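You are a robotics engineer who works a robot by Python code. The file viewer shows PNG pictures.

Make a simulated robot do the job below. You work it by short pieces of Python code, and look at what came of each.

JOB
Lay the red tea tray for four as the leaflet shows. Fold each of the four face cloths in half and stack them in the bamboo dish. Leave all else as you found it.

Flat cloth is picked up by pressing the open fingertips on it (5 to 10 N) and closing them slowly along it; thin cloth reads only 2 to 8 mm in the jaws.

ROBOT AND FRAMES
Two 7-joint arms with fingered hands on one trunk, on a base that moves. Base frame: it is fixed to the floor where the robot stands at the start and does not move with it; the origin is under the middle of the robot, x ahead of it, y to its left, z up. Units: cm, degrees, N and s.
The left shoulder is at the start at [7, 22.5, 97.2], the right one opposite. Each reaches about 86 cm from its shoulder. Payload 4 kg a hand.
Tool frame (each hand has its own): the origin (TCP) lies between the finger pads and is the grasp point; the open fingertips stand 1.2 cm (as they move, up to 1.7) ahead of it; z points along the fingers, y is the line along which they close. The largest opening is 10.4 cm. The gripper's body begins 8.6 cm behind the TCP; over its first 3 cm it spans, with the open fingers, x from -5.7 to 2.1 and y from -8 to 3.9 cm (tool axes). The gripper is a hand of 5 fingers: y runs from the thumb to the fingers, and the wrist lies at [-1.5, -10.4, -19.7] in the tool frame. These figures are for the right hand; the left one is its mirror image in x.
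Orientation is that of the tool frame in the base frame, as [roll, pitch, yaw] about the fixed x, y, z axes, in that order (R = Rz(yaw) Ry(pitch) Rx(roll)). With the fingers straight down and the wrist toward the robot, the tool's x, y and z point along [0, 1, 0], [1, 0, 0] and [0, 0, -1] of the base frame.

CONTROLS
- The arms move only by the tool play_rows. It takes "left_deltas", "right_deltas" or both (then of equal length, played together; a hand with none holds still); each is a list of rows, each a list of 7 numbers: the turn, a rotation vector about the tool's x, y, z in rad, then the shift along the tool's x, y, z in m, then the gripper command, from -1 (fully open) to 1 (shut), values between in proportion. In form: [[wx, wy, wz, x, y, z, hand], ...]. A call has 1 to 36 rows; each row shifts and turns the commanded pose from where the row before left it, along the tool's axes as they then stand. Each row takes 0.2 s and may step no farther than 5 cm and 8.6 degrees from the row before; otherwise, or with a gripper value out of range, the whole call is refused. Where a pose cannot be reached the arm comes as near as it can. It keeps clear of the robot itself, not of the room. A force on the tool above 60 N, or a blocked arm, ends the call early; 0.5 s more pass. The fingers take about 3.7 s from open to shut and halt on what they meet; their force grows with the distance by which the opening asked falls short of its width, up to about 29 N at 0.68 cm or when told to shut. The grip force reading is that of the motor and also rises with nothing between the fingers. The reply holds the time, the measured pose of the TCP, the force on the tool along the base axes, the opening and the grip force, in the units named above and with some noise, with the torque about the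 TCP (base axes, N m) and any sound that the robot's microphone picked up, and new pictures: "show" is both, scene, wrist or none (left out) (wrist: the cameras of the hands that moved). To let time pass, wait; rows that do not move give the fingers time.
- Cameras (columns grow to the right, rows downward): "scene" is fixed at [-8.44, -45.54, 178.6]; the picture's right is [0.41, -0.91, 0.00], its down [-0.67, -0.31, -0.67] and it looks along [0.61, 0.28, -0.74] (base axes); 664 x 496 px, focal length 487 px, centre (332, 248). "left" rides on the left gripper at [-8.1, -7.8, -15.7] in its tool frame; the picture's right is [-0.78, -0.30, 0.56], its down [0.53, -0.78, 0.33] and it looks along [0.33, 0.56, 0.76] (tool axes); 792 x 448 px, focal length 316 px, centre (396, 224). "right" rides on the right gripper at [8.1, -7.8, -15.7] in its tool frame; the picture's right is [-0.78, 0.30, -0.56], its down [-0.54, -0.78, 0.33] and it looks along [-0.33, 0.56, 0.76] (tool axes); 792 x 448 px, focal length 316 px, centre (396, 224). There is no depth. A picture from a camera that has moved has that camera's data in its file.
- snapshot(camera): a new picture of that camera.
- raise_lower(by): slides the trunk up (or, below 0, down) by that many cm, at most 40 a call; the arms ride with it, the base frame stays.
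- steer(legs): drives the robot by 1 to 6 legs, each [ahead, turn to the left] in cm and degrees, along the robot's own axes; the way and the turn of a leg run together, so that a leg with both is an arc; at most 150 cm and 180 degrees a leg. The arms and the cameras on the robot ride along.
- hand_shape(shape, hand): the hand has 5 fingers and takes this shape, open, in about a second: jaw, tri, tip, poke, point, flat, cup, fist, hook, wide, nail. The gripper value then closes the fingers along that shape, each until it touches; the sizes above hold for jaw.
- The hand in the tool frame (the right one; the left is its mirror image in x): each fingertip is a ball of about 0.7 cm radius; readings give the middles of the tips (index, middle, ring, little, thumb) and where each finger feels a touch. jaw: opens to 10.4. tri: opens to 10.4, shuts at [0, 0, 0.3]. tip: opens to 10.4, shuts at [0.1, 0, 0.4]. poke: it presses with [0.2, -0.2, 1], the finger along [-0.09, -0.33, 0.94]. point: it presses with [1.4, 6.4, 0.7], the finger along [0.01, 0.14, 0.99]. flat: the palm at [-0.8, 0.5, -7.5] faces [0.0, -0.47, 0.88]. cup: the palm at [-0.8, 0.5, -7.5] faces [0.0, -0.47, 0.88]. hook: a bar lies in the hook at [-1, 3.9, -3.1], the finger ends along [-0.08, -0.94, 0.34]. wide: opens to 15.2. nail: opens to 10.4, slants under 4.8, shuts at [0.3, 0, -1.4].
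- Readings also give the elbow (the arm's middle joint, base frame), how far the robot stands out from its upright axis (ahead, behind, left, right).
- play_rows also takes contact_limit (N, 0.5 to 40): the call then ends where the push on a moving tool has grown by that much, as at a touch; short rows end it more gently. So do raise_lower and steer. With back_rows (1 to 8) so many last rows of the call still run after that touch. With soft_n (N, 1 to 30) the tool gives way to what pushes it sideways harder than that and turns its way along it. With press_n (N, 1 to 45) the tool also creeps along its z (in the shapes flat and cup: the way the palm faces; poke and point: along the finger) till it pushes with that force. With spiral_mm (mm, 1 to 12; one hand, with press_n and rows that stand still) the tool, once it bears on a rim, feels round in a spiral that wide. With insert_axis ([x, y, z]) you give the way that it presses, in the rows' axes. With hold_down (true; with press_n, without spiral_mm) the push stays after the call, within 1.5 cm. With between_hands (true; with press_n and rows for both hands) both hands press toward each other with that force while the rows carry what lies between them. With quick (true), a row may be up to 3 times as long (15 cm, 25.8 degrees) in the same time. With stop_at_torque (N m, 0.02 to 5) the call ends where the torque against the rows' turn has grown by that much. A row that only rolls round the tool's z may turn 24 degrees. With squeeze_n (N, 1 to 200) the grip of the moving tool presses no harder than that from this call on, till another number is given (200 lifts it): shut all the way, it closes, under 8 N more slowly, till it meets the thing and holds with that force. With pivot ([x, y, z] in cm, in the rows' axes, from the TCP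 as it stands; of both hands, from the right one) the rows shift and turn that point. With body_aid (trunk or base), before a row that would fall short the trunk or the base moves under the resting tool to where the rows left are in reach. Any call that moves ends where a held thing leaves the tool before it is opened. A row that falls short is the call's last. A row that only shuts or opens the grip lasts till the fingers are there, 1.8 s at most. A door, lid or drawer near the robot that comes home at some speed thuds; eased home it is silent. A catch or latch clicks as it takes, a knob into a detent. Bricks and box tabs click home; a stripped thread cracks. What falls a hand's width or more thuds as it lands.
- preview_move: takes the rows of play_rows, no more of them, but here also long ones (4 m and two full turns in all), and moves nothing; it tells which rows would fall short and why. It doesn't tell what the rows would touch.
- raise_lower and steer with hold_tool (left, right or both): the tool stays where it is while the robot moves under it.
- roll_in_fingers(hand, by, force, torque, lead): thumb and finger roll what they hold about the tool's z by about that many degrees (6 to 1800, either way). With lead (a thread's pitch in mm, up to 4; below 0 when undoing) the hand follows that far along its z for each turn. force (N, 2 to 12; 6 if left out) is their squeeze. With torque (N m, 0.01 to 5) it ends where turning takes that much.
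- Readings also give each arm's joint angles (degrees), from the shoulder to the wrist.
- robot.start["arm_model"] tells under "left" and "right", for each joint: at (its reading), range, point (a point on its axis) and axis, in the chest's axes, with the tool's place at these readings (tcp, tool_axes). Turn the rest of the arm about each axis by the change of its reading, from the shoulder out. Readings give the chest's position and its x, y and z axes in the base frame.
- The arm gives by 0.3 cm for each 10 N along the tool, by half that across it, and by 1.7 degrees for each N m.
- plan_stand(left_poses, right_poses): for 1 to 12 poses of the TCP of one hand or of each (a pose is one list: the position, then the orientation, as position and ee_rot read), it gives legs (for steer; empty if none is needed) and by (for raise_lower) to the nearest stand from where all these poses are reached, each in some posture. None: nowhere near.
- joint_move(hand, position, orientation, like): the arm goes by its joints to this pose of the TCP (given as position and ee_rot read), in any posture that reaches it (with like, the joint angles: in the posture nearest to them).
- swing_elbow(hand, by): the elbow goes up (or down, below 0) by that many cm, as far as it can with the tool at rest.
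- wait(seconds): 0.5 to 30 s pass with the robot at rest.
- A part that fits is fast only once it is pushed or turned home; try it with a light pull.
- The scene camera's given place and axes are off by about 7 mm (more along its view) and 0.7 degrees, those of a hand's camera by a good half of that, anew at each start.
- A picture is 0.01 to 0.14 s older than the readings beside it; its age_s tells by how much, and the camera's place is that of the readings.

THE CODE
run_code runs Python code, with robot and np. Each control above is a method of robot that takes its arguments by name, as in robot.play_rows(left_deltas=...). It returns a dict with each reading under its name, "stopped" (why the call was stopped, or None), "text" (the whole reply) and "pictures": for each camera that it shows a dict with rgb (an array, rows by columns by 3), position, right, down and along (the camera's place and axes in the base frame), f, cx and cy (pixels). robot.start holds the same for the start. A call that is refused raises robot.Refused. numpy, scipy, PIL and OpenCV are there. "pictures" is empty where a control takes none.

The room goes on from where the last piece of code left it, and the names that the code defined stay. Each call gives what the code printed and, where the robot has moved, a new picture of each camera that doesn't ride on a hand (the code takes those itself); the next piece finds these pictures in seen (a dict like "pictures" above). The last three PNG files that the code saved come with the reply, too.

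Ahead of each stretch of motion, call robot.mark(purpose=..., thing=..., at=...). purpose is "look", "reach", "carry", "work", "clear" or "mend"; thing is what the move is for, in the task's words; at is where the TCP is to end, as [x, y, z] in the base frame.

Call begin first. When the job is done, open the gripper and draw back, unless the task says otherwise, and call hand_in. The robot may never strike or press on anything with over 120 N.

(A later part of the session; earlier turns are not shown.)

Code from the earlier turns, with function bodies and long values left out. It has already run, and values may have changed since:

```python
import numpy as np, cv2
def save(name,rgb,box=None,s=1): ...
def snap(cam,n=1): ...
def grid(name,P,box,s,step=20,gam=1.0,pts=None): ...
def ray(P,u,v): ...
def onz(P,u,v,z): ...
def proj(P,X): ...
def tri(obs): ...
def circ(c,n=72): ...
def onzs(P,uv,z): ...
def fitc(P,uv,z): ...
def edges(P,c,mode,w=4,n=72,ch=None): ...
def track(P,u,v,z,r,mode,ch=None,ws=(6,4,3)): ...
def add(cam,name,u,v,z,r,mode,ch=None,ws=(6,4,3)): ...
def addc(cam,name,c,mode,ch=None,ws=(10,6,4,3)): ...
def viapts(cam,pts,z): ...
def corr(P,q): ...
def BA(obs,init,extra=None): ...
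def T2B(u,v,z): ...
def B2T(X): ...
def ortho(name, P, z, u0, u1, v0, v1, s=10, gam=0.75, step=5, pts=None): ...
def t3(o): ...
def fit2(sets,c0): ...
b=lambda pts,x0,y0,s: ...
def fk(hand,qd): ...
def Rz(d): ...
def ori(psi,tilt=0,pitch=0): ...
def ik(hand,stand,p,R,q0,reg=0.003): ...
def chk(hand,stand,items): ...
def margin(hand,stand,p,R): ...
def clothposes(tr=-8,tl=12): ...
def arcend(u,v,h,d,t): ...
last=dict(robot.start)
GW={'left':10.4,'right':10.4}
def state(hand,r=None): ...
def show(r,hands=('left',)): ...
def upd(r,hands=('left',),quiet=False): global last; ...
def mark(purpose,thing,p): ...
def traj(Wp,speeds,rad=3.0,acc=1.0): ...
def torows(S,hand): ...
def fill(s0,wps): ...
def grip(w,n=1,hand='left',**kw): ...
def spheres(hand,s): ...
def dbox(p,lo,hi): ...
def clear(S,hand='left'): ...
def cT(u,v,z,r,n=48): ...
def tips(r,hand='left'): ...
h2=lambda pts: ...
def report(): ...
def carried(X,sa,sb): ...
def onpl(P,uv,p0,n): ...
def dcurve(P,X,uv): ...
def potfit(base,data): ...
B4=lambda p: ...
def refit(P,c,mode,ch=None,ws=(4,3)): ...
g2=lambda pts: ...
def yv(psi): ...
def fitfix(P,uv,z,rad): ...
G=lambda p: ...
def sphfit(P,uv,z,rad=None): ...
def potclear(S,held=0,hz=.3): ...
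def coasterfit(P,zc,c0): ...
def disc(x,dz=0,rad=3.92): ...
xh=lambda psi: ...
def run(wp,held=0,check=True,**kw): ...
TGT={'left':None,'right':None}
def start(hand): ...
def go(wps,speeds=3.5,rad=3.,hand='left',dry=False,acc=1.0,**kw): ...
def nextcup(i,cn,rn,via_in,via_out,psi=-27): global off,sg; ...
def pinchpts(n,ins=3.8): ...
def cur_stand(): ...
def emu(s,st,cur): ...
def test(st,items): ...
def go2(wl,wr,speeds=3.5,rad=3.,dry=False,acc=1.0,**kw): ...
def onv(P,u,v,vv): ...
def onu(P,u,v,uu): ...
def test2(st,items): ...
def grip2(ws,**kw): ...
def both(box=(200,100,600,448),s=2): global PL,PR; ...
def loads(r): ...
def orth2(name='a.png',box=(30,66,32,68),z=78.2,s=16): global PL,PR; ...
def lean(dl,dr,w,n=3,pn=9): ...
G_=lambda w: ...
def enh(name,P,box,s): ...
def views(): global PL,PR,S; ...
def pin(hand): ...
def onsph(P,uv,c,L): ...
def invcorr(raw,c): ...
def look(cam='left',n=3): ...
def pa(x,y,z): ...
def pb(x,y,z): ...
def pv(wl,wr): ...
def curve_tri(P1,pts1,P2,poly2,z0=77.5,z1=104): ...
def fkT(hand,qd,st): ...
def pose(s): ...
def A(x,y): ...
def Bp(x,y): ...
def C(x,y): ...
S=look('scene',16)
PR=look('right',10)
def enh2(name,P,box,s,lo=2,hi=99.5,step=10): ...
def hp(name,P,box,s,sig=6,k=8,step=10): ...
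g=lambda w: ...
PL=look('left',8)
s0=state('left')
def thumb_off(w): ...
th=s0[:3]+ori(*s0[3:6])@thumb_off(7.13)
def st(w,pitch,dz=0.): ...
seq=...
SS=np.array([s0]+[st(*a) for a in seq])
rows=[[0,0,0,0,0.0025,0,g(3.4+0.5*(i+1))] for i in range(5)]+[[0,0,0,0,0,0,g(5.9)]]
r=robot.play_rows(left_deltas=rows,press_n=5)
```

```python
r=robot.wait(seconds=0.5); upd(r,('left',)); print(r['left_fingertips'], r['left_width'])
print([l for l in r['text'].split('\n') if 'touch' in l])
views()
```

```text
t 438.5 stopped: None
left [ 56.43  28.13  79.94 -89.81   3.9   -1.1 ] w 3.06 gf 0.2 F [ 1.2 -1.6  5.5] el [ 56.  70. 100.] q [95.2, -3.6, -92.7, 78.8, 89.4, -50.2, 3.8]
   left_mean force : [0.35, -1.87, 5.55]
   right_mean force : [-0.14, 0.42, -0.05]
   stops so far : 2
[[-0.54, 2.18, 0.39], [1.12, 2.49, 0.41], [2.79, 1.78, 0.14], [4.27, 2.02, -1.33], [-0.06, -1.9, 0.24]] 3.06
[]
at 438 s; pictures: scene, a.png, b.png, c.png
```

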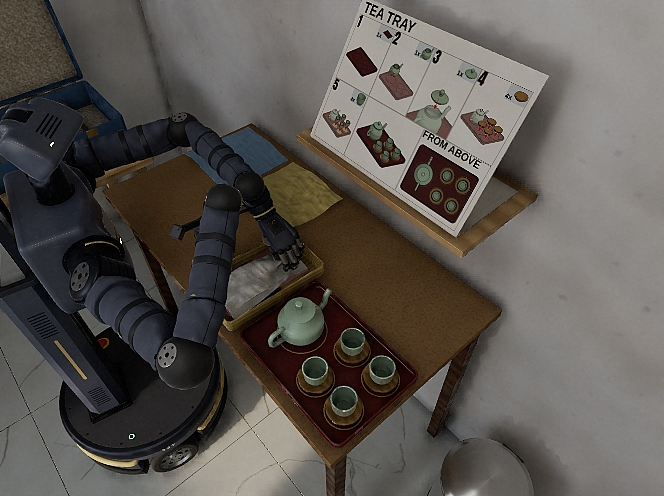

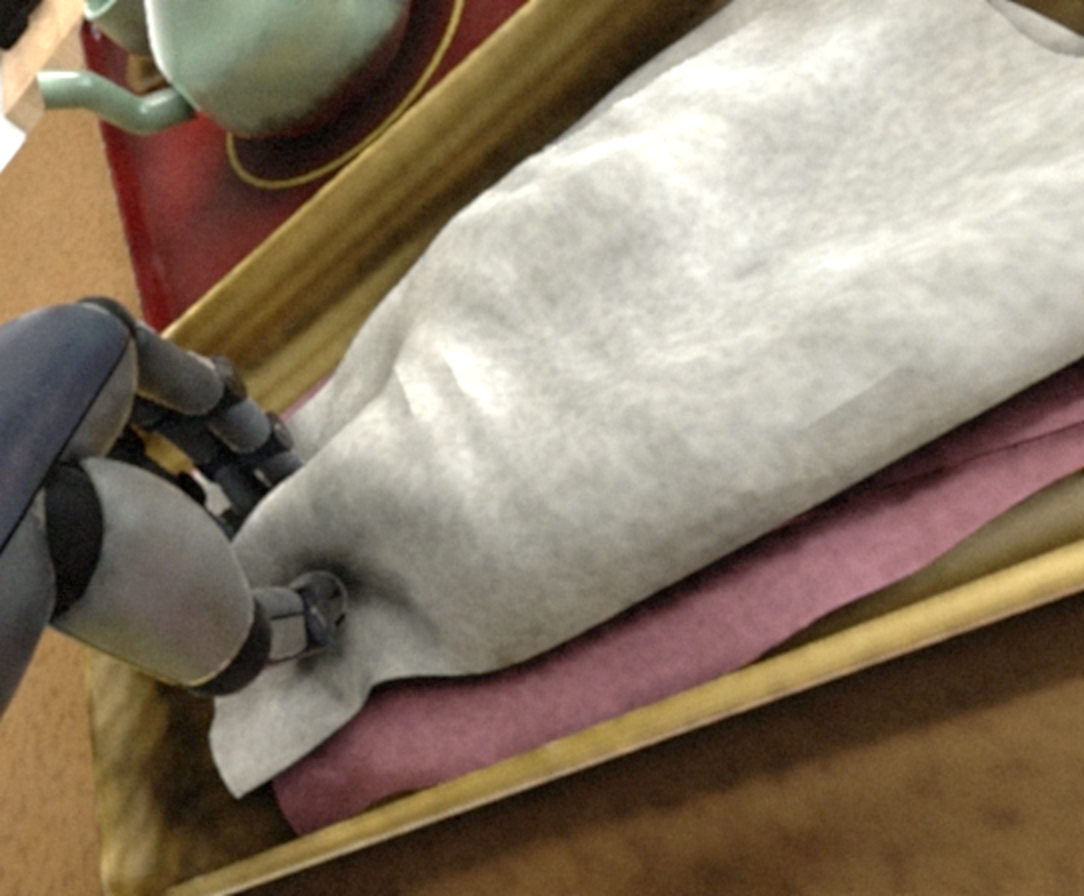

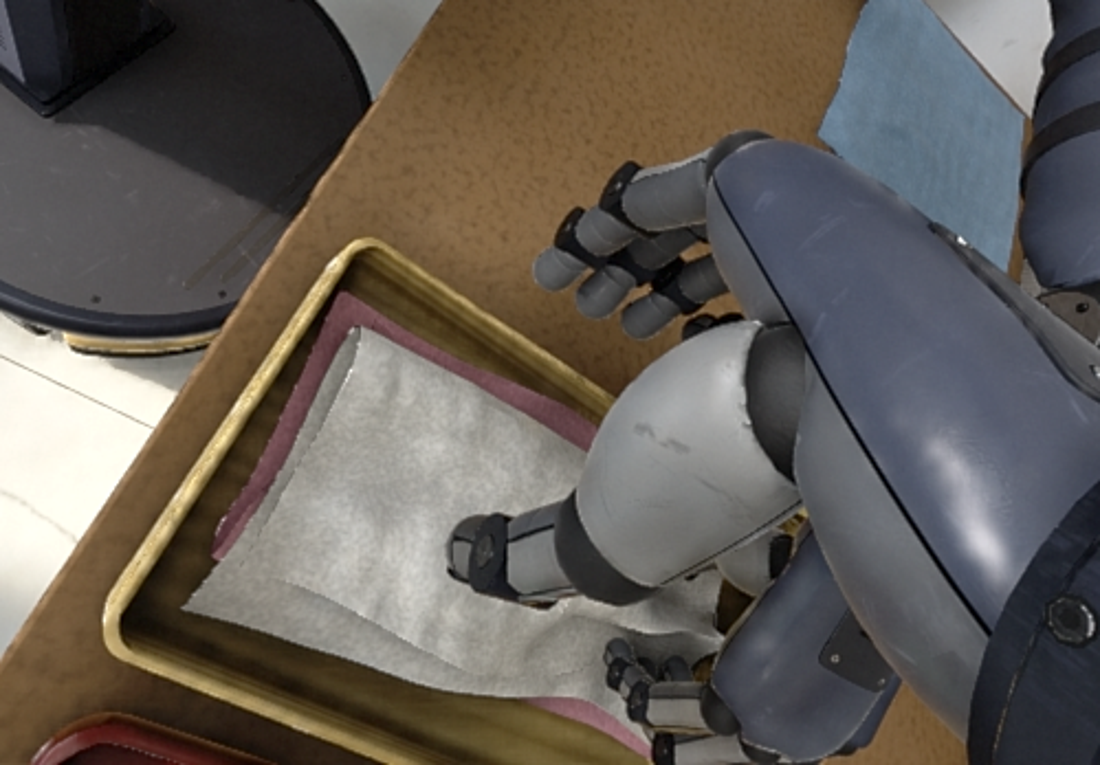

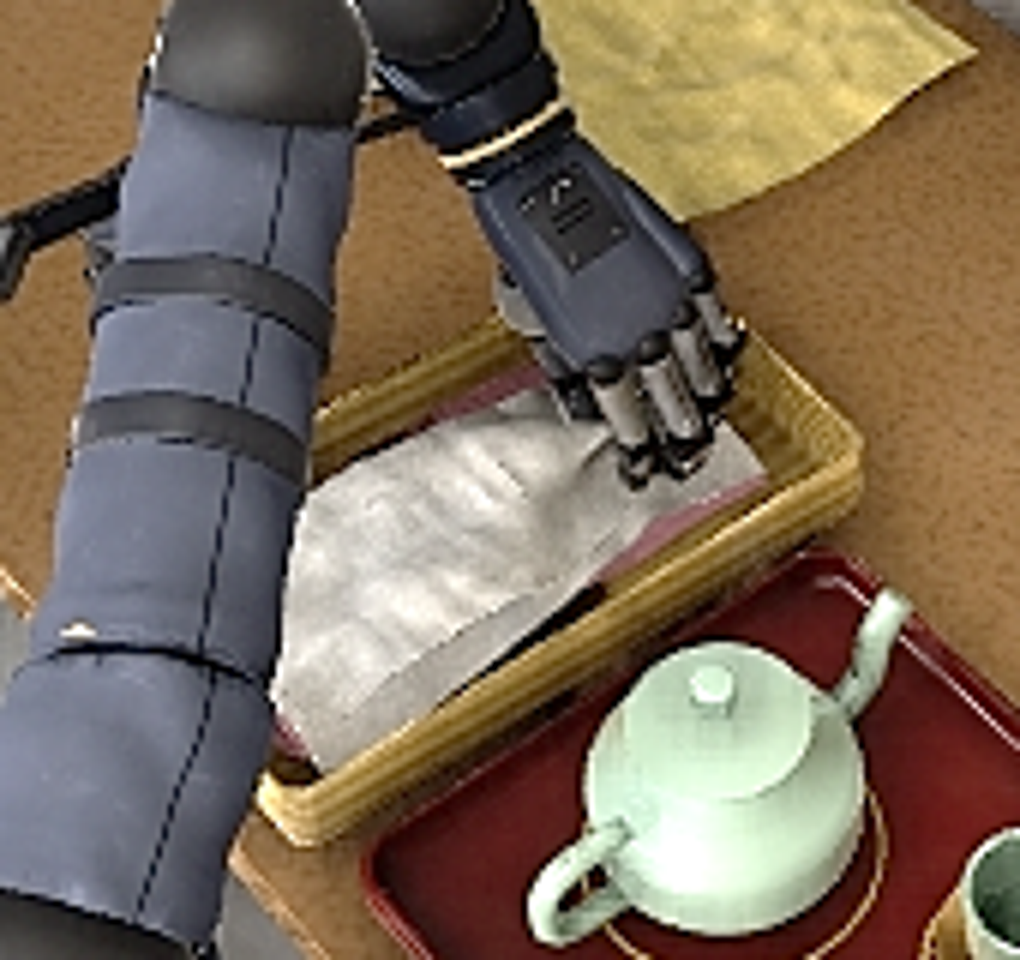

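```python
mark('mend','white face cloth',(56.4,28,86))
rows=[[0,0,0,0,0.0007,0,g(3.3+0.55*(i+1))] for i in range(7)]   # to 7.15
rows+=[[0,0,0,0,0,-0.003,g(7.5)],[0,0,0,0,0,-0.008,g(7.9)],[0,0,0,0,0,-0.014,g(8.3)],[0,0,0,0,0,-0.016,g(8.3)],[0,0,0,0,0,-0.014,g(8.3)],[0,0,0,0,0,-0.008,g(8.3)]]
r=robot.play_rows(left_deltas=rows); GW['left']=8.3; upd(r,('left',)); TGT['left']=None
views()
```

```text
t 442.2 stopped: None
left [ 56.1   27.86  85.96 -89.81   4.    -0.8 ] w 8.07 gf 0.1 F [-0.   1.  -1.3] el [ 56.  70. 103.] q [99.6, -4.5, -87.2, 76.9, 93.3, -56.5, 2.7]
   left joints allow a turn about the tool's z of : [50.0, -40.0]
   stops so far : 2
at 442 s; pictures: scene, a.png, b.png, c.png
```

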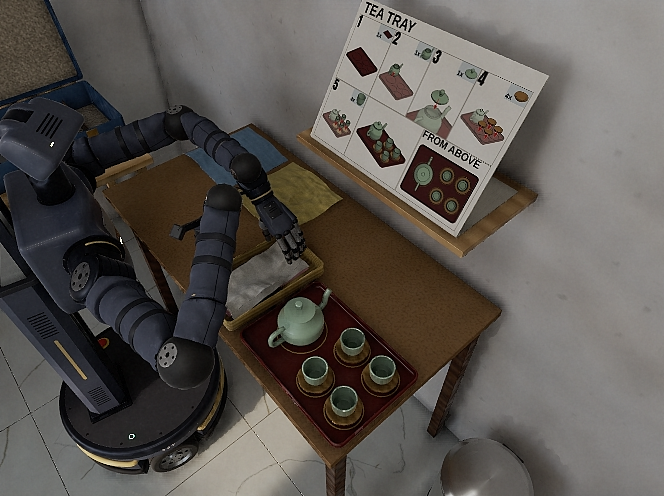

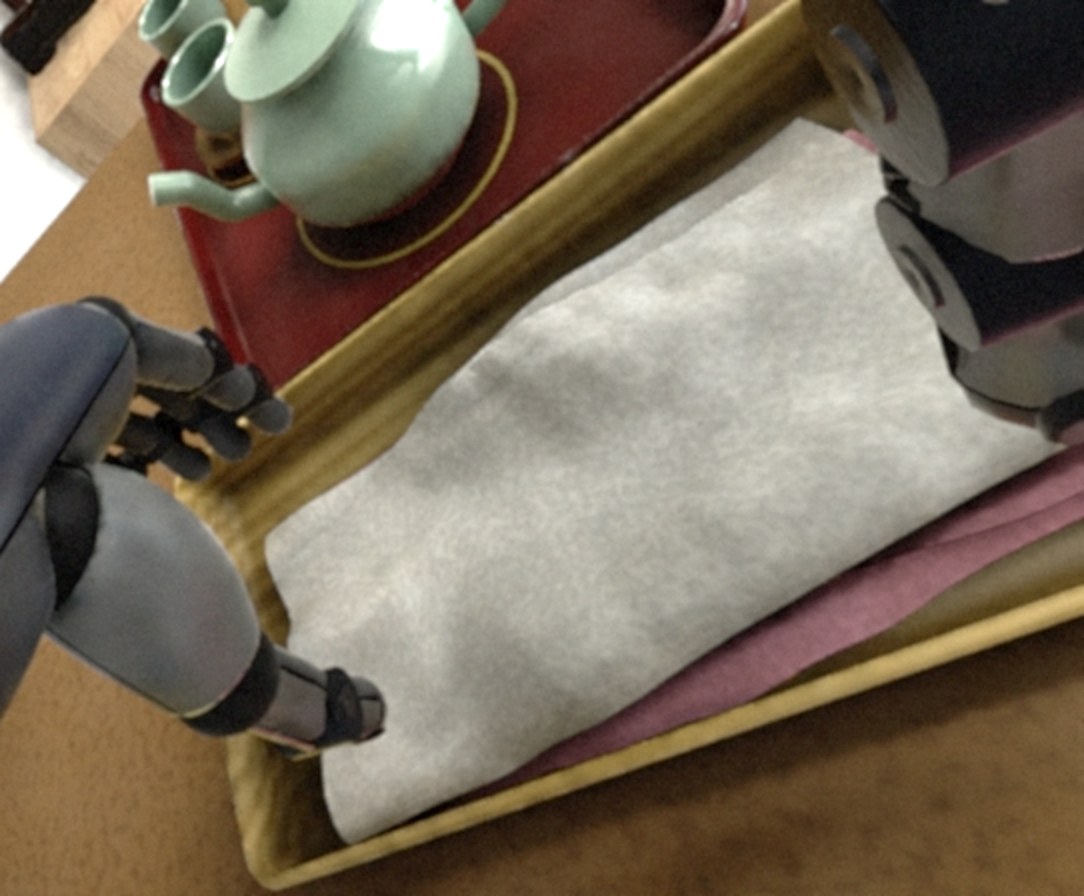

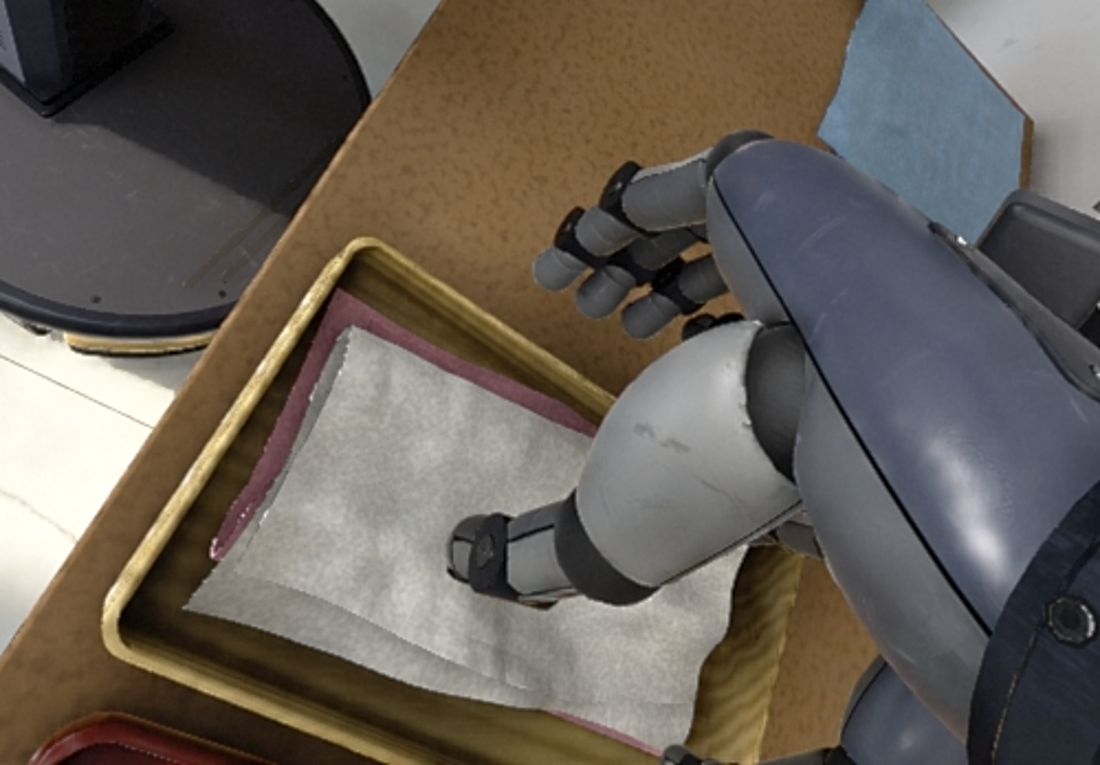

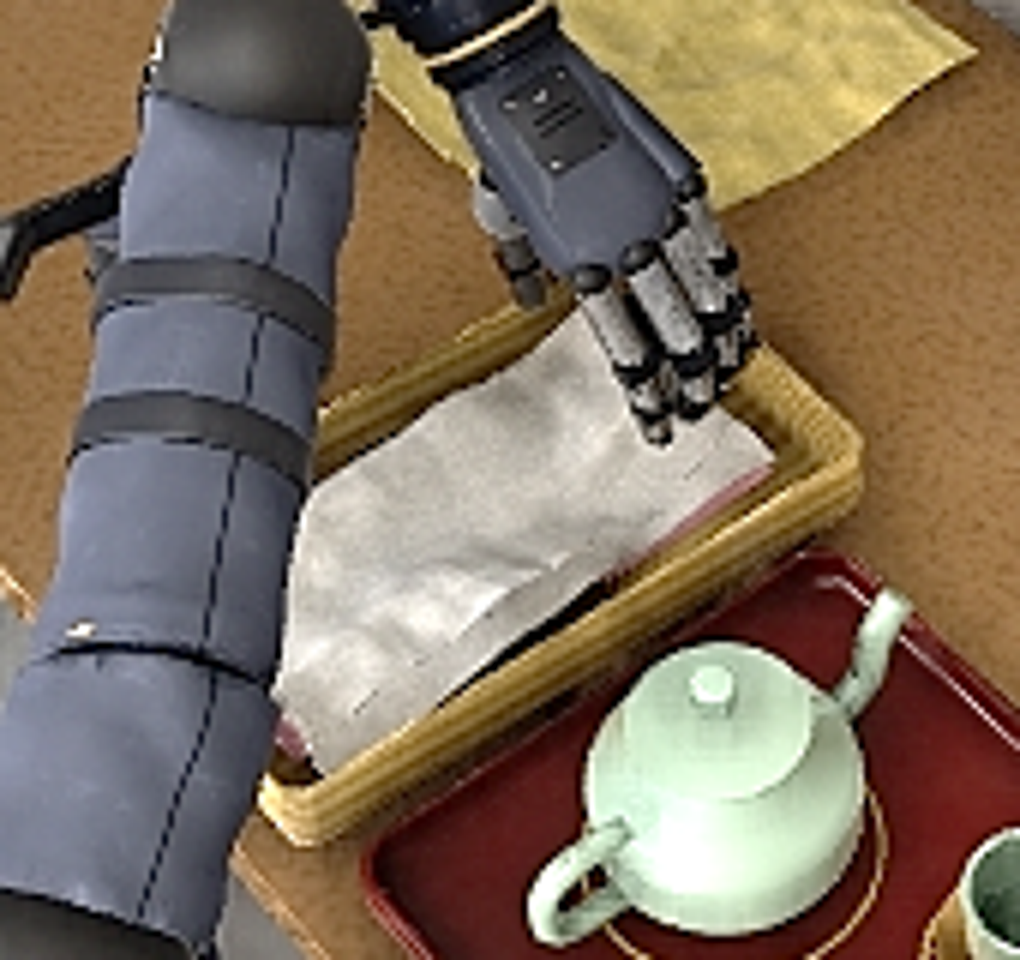

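```python
for tl,tr in ((4,0),(6,-3),(8,-5),(12,-8)):
    print('---',tl,tr)
    wl=[[57.5,35,91,-90,8,-2,7],[72,52,91,-90,tl,-1,7],[83,58.3,86,-90,tl,-1,7],[83,58.3,79.3,-90,tl,-1,7]]
    wr=[[41,37,93,90,0,4,7],[55,52,91,90,tr,-1,7],[64.8,57.8,86,90,tr,-1,7],[64.8,57.8,79.3,90,tr,-1,7]]
    S_,ok=go2(wl,wr,[3.5,3.5,3.5,2],[5,6,3],dry=True)
```

```text
--- 4 0
19 every row is in reach
shelf clearance 10.1 at row 0 wall 1.9
shelf clearance 9.7 at row 11 wall 19.7
--- 6 -3
19 every row is in reach
shelf clearance 10.1 at row 0 wall 2.1
shelf clearance 10.3 at row 12 wall 20.0
--- 8 -5
19 every row is in reach
shelf clearance 10.1 at row 0 wall 2.2
shelf clearance 10.7 at row 12 wall 20.2
--- 12 -8
19 every row is in reach
shelf clearance 10.1 at row 0 wall 2.6
shelf clearance 11.3 at row 12 wall 20.4
at 442 s; pictures: scene
```

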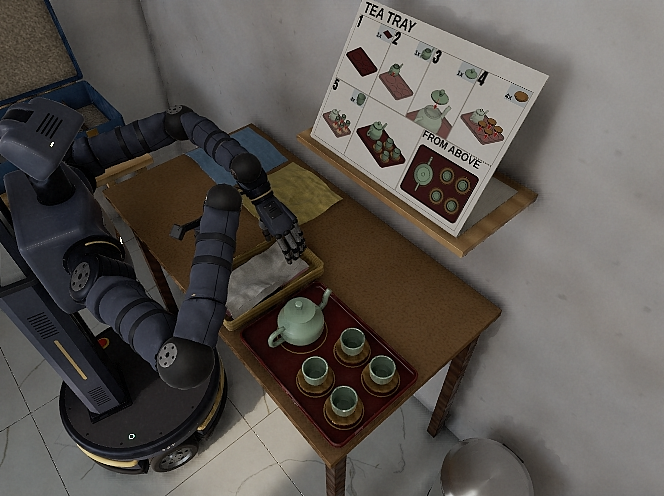

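```python
wl=[[57.5,35,91,-90,8,-2,7.3],[72,52,91,-90,6,-1,7],[82.7,58.3,85,-90,6,-1,7]]
wr=[[41,37,93,90,0,4,7],[55,52,91,90,-1,-1,7],[64.6,57.8,85,90,-1,-1,7]]
S_,ok=go2(wl,wr,[3.5,3.5,3.0],[5,6],dry=True)
if ok:
    mark('reach','yellow face cloth',(73.6,58,85))
    r=go2(wl,wr,[3.5,3.5,3.0],[5,6])
    orth2('a.png',(56,92,48,70),78.15,22)
    grid('b.png',PL,(200,100,700,448),2,gam=0.8); grid('c.png',PR,(150,100,650,448),2,gam=0.8)
```

```text
17 every row is in reach
shelf clearance 10.1 at row 0 wall 2.4
shelf clearance 10.0 at row 12 wall 20.0
t 446.0 stopped: None
left [ 82.62  58.31  84.98 -90.01   6.    -0.9 ] w 7.29 gf 0.1 F [ 0.5 -0.6 -0.6] el [57. 86. 99.] q [91.3, 25.3, -77.2, 54.1, 109.5, -73.6, -54.6]
right [64.63 57.86 85.01 90.19 -1.   -0.8 ] w 7.13 gf 0.0 F [-1.1  0.3  0.5] el [ 46.  23. 106.] q [105.2, 15.5, -99.5, 81.5, 130.0, -57.1, -44.5]
   left joints allow a turn about the tool's z of : [30.0, -120.0]
   right joints allow a turn about the tool's z of : [80.0, -80.0]
   stops so far : 2
at 446 s; pictures: scene, a.png, b.png, c.png
```

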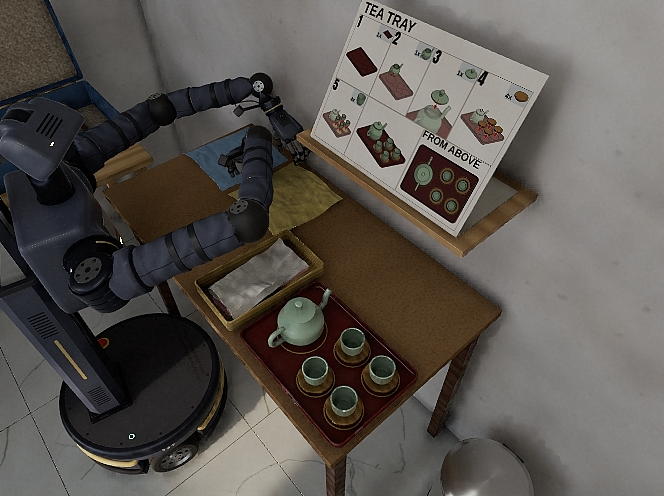

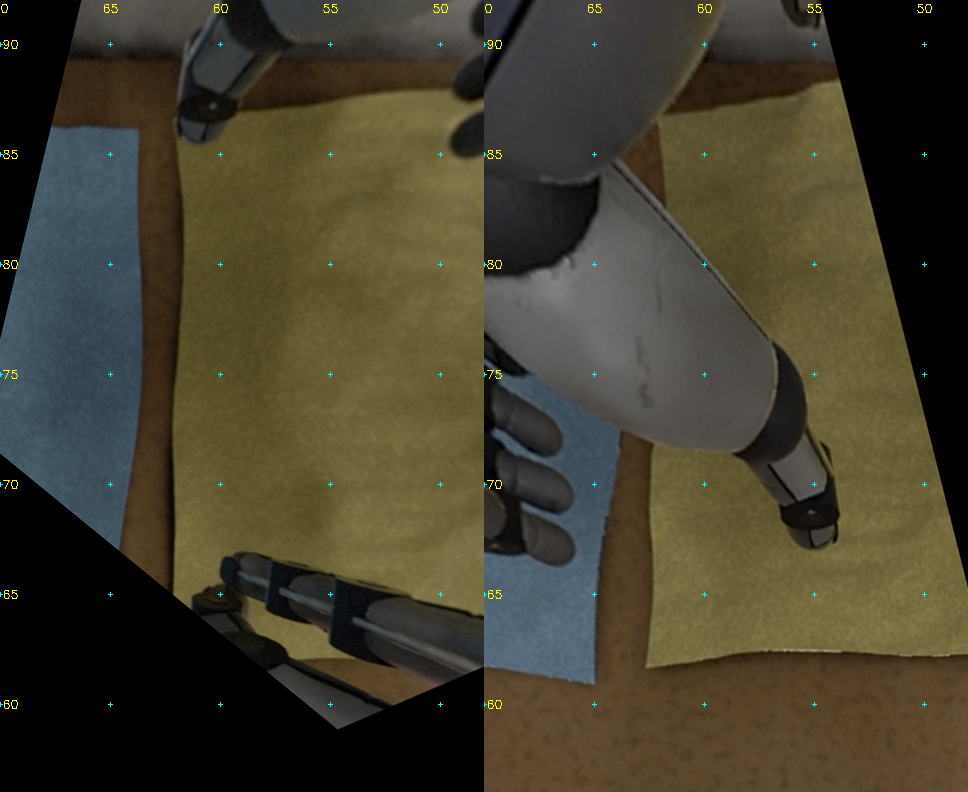

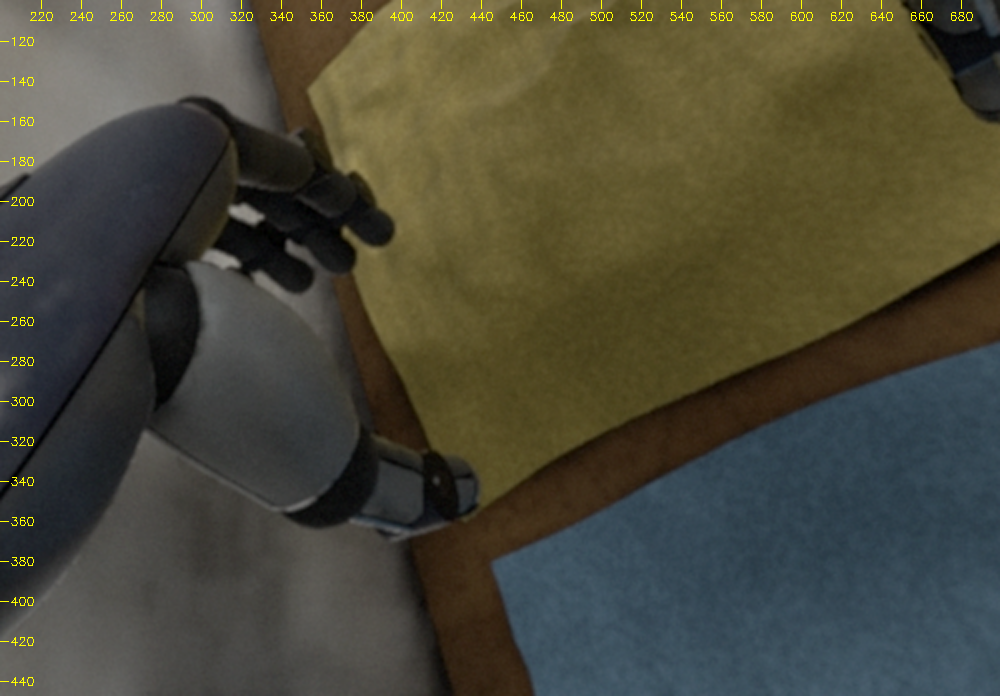

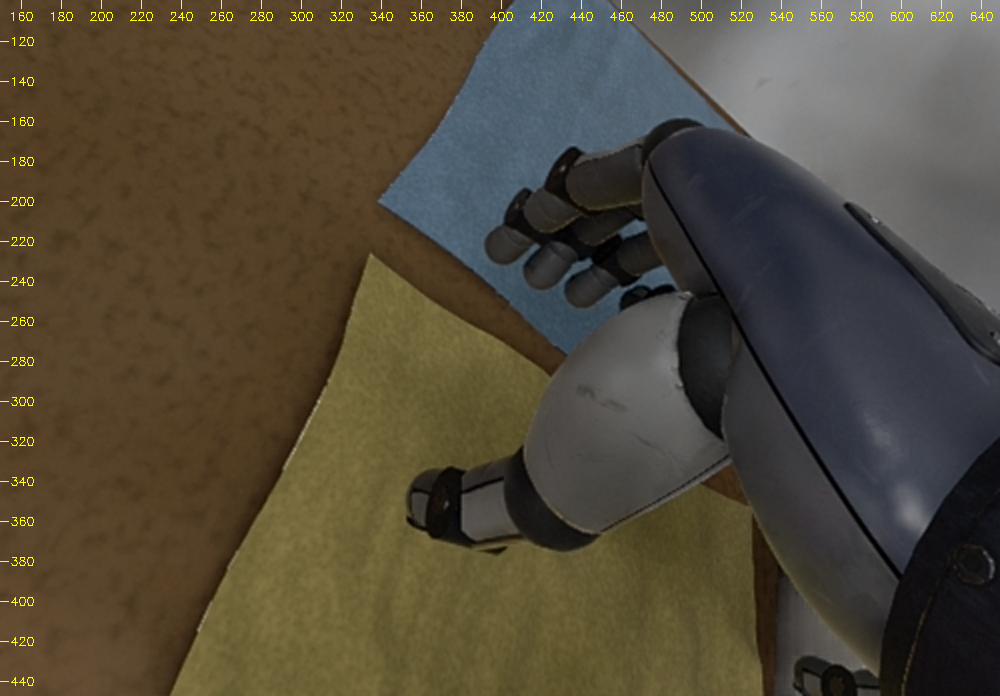

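```python
wl=[[83.3,57.8,82,-90,4,-1,7.0],[83.3,57.8,79.5,-90,4,-1,7.0]]
wr=[[65.2,57.7,82,90,0,-1,7.0],[65.2,57.7,79.5,90,0,-1,7.0]]
S_,ok=go2(wl,wr,[2,1.2],1.5,dry=True,acc=0.7)
if ok:
    mark('reach','yellow face cloth',(74.2,57.8,79.4))
    r=go2(wl,wr,[2,1.2],1.5,acc=0.7)
    r=grip2([7]*3,press_n=8)
    print(r['left_fingertips'],r['right_fingertips'])
    if r['left_force'][2]>4 and r['right_force'][2]>4:
        r=grip2([0,0],press_n=8)
        print(r['left_fingertips'],r['right_fingertips'])
    views()
```

```text
6 every row is in reach
shelf clearance 28.3 at row 0 wall 1.6
shelf clearance 13.3 at row 0 wall 19.3
t 447.6 stopped: None
left [ 83.29  57.79  79.49 -90.01   4.2   -1.  ] w 7.29 gf 0.1 F [ 0.9  0.1 -0.4] el [57. 85. 96.] q [87.1, 23.2, -79.2, 49.7, 111.0, -70.6, -58.8]
right [65.21 57.69 79.46 90.19  0.1  -1.1 ] w 7.13 gf 0.0 F [-0.8 -0.   0.5] el [ 47.  23. 103.] q [99.9, 14.9, -102.0, 80.3, 128.5, -53.8, -47.6]
   left joints allow a turn about the tool's z of : [20.0, -120.0]
   right joints allow a turn about the tool's z of : [60.0, -80.0]
   stops so far : 2
t 448.7 stopped: None
left [ 83.23  57.78  79.17 -90.01   3.9   -0.9 ] w 6.95 gf 6.0 F [1.2 0.7 7.2] el [57. 85. 96.] q [86.7, 22.7, -79.0, 48.8, 110.9, -70.9, -59.2]
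right [65.17 57.75 79.2  90.09 -0.2  -0.7 ] w 7.11 gf 0.1 F [0.  0.  6.3] el [ 47.  24. 103.] q [99.6, 14.6, -102.1, 80.3, 127.9, -53.5, -47.4]
   left_mean force : [0.98, -0.41, 4.18]
   left_touch : [None, None, None, None, [-0.22, -4.97, 1.06]]
   right_mean force : [-0.23, 0.4, 4.56]
   left joints allow a turn about the tool's z of : [20.0, -120.0]
   right joints allow a turn about the tool's z of : [50.0, -80.0]
   stops so far : 2
[[-0.53, 4.3, 0.38], [1.09, 4.23, 0.44], [2.81, 3.97, -0.04], [4.38, 4.07, -1.15], [0.07, -4.4, 0.29]] [[0.59, 4.22, 0.4], [-1.11, 4.3, 0.38], [-2.72, 4.19, 0.08], [-4.28, 4.0, -1.19], [-0.03, -4.29, 0.34]]
t 452.6 stopped: None
left [ 83.22  57.5   79.37 -89.91   4.    -1.5 ] w 0.67 gf 29.4 F [-0.6 -2.5  7.5] el [57. 85. 96.] q [86.6, 22.6, -78.6, 48.9, 111.0, -70.6, -59.1]
right [65.18 57.8  79.01 90.19 -0.3  -1.1 ] w 0.39 gf 29.2 F [-0.2  0.9  5.7] el [ 47.  23. 102.] q [99.1, 14.8, -101.9, 80.3, 127.7, -53.3, -47.7]
   left_mean force : [-0.37, -3.29, 8.96]
   right_mean force : [0.15, -0.48, 4.88]
   left joints allow a turn about the tool's z of : [20.0, -120.0]
   right joints allow a turn about the tool's z of : [50.0, -80.0]
   stops so far : 2
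[[-1.34, 1.38, 0.49], [1.1, 0.62, 0.24], [2.89, 0.51, 0.09], [4.28, 0.65, -1.19], [-0.59, 0.49, -0.32]] [[0.6, 0.01, 0.29], [-1.03, -0.36, 0.21], [-2.69, -0.05, 0.01], [-4.19, 3.87, -1.22], [0.1, -1.27, 0.02]]
at 453 s; pictures: scene, a.png, b.png, c.png
```

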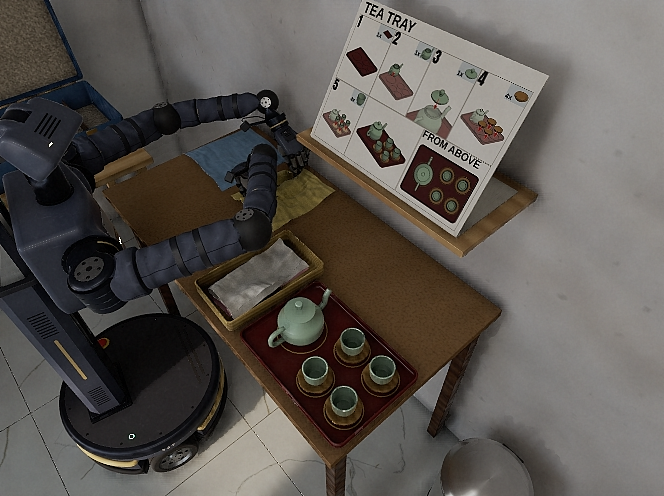

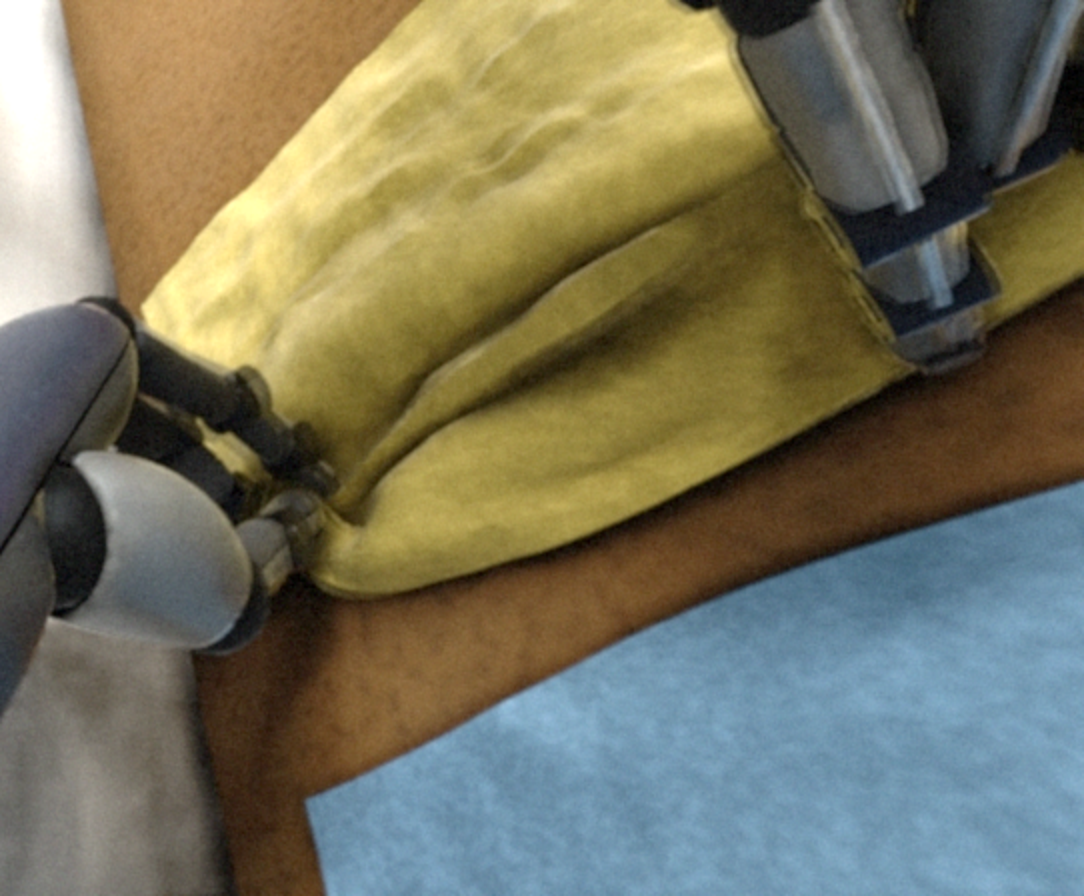

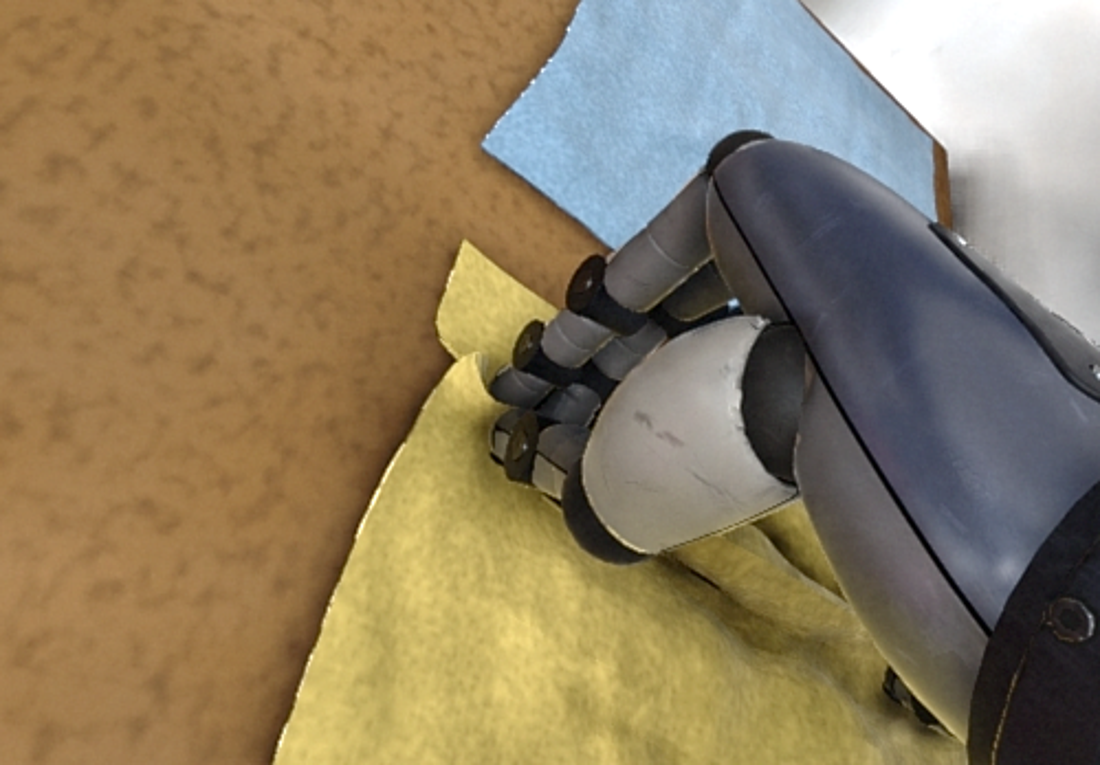

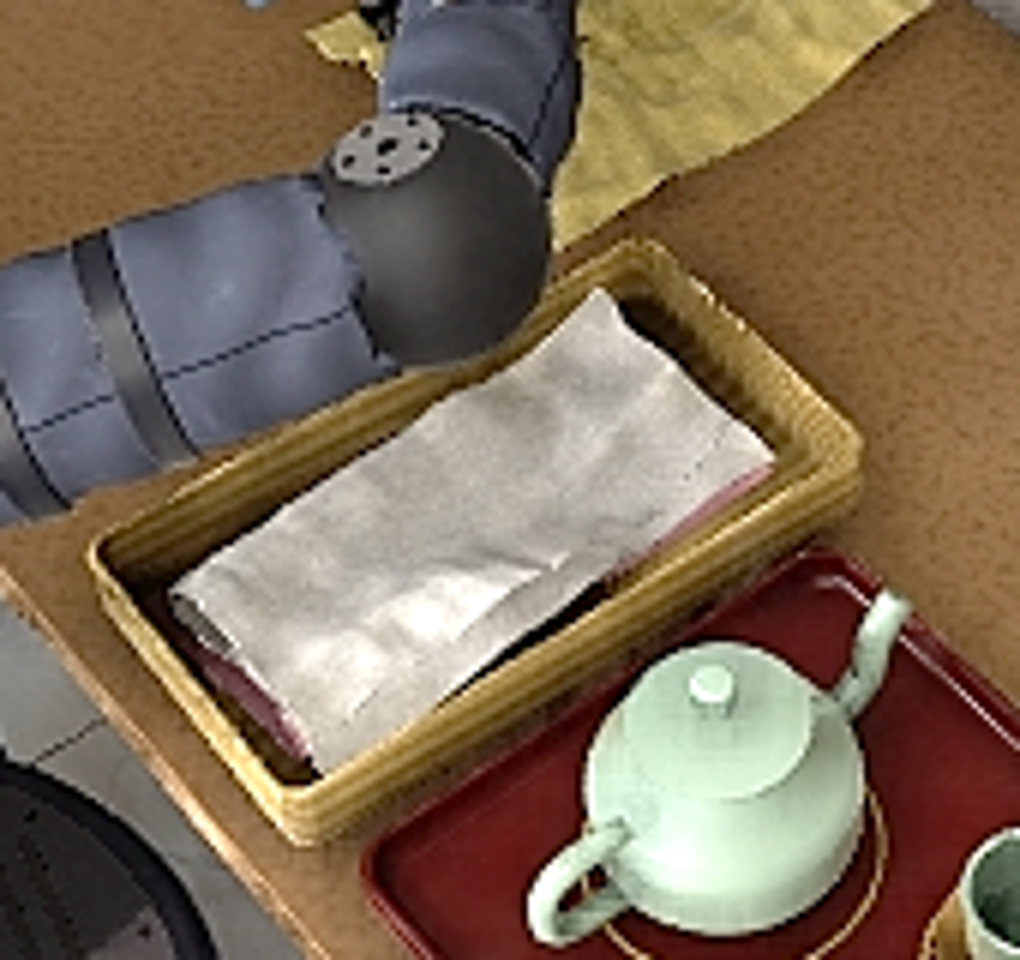

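```python
enh2('d.png',PR,(330,220,470,350),7,lo=1,step=20)
wl=[[83.0,57.2,84,-90,5,-1,0]]
wr=[[65.2,57.2,84,90,0,-1,0]]
mark('carry','yellow face cloth',(74,57.2,84))
r=go2(wl,wr,1.2,1.5,acc=0.5)
print(r['left_fingertips'],r['right_fingertips'])
views()
enh2('c.png',PR,(330,220,470,350),7,lo=1,step=20)
```

```text
t 455.0 stopped: None
left [ 83.09  57.5   83.31 -90.11   5.1   -0.5 ] w 0.3 gf 28.3 F [ 0.6 -2.3 -1.7] el [57. 85. 98.] q [90.2, 22.9, -77.5, 50.4, 109.5, -73.5, -56.3]
right [65.3  57.15 83.58 89.79  0.1  -1.  ] w 0.0 gf 28.9 F [ 0.2  0.2 -1. ] el [ 46.  23. 105.] q [103.3, 15.6, -99.7, 79.8, 130.1, -57.6, -46.1]
   left joints allow a turn about the tool's z of : [20.0, -110.0]
   right joints allow a turn about the tool's z of : [80.0, -80.0]
   stops so far : 2
[[-0.54, 1.5, 0.63], [1.18, 0.53, 0.23], [2.78, 0.21, 0.02], [4.23, 0.4, -1.19], [-0.19, 0.53, -0.35]] [[0.63, -0.27, 0.28], [-1.03, -0.36, 0.21], [-2.69, -0.05, 0.01], [-4.26, 3.77, -1.18], [-0.02, -1.18, 0.08]]
at 455 s; pictures: scene, a.png, b.png, c.png
```

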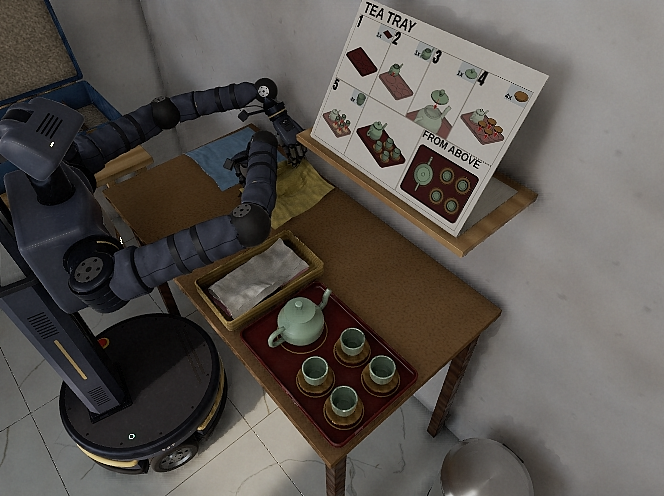

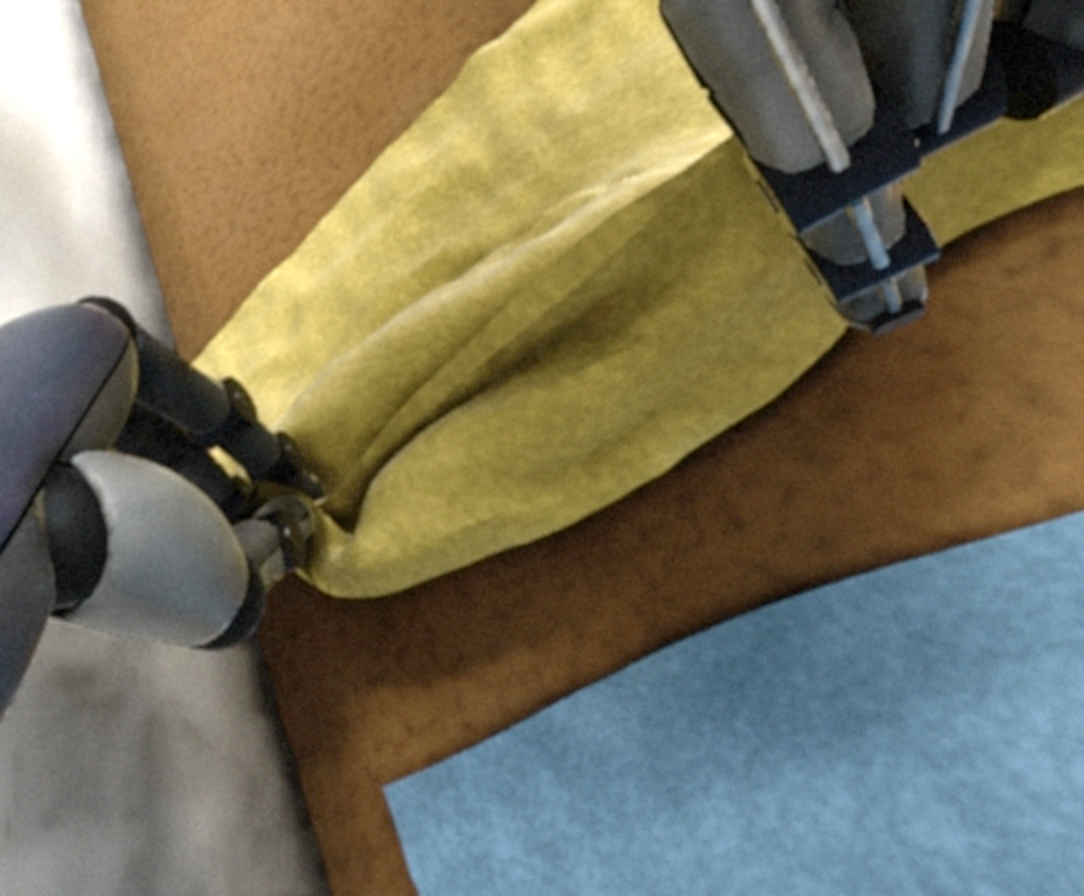

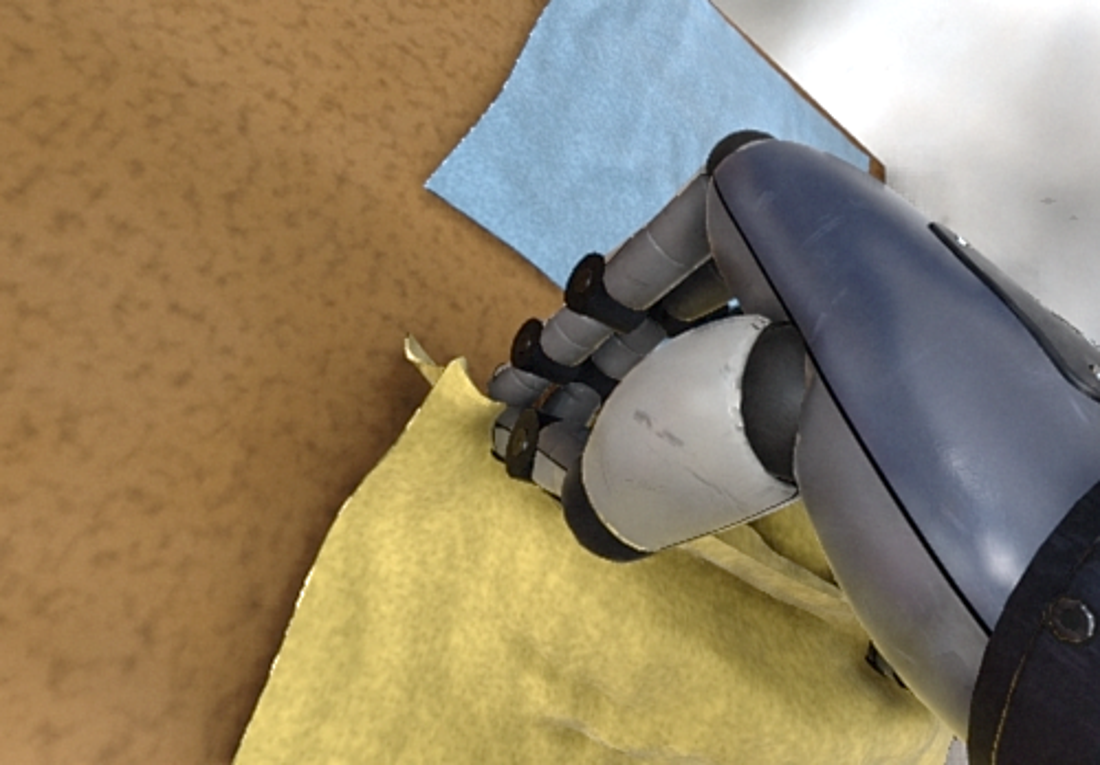

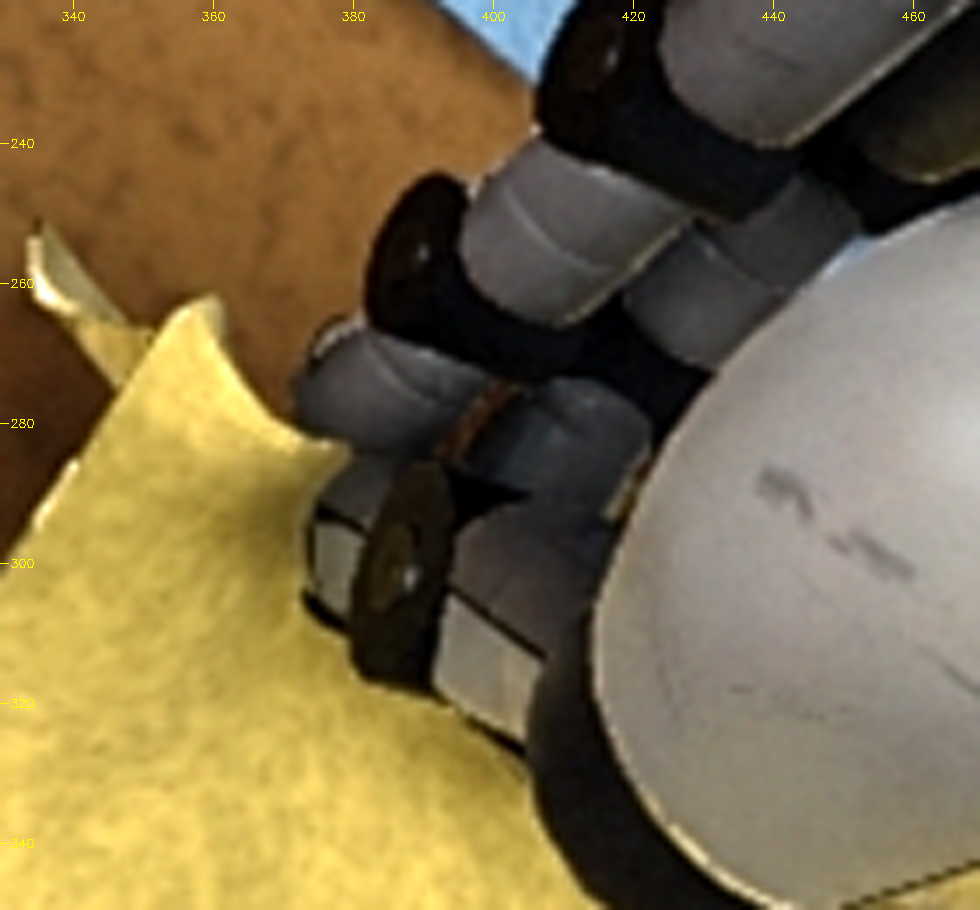

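```python
wl=[[82.3,53,93,-90,7,-3,0],[78,47.5,101,-90,8,-5,0],[58.0,43,101,-90,8,-6,0]]
wr=[[64.7,53,93,90,0,0,0],[60.4,47.5,101,90,0,1,0],[40.4,43,101,90,0,2,0]]
S_,ok=go2(wl,wr,[2.2,2.5,3.0],[4,5],dry=True,acc=0.5)
if ok:
    mark('carry','yellow face cloth',(49.2,43,101))
    r=go2(wl,wr,[2.2,2.5,3.0],[4,5],acc=0.5)
    views()
    enh('c.png',S,(160,150,350,350),5)
```

```text
21 every row is in reach
shelf clearance 7.2 at row 17 wall 1.9
shelf clearance 4.9 at row 10 wall 19.2
t 459.5 stopped: None
left [ 58.03  42.92 101.03 -89.71   7.9   -5.9 ] w 0.3 gf 28.8 F [ 0.3  0.7 -1.7] el [ 55.  85. 110.] q [111.5, 21.2, -77.3, 95.1, 106.1, -64.7, -2.1]
right [ 40.36  43.   101.05  89.89   0.2    2.  ] w 0.0 gf 29.0 F [1.2 0.1 0.2] el [ 27.   8. 111.] q [130.6, 54.2, -87.4, 121.6, 145.7, -74.8, -26.2]
   left joints allow a turn about the tool's z of : [100.0, -110.0]
   right joints allow a turn about the tool's z of : [220.0, -140.0]
   stops so far : 2
at 460 s; pictures: scene, a.png, b.png, c.png
```

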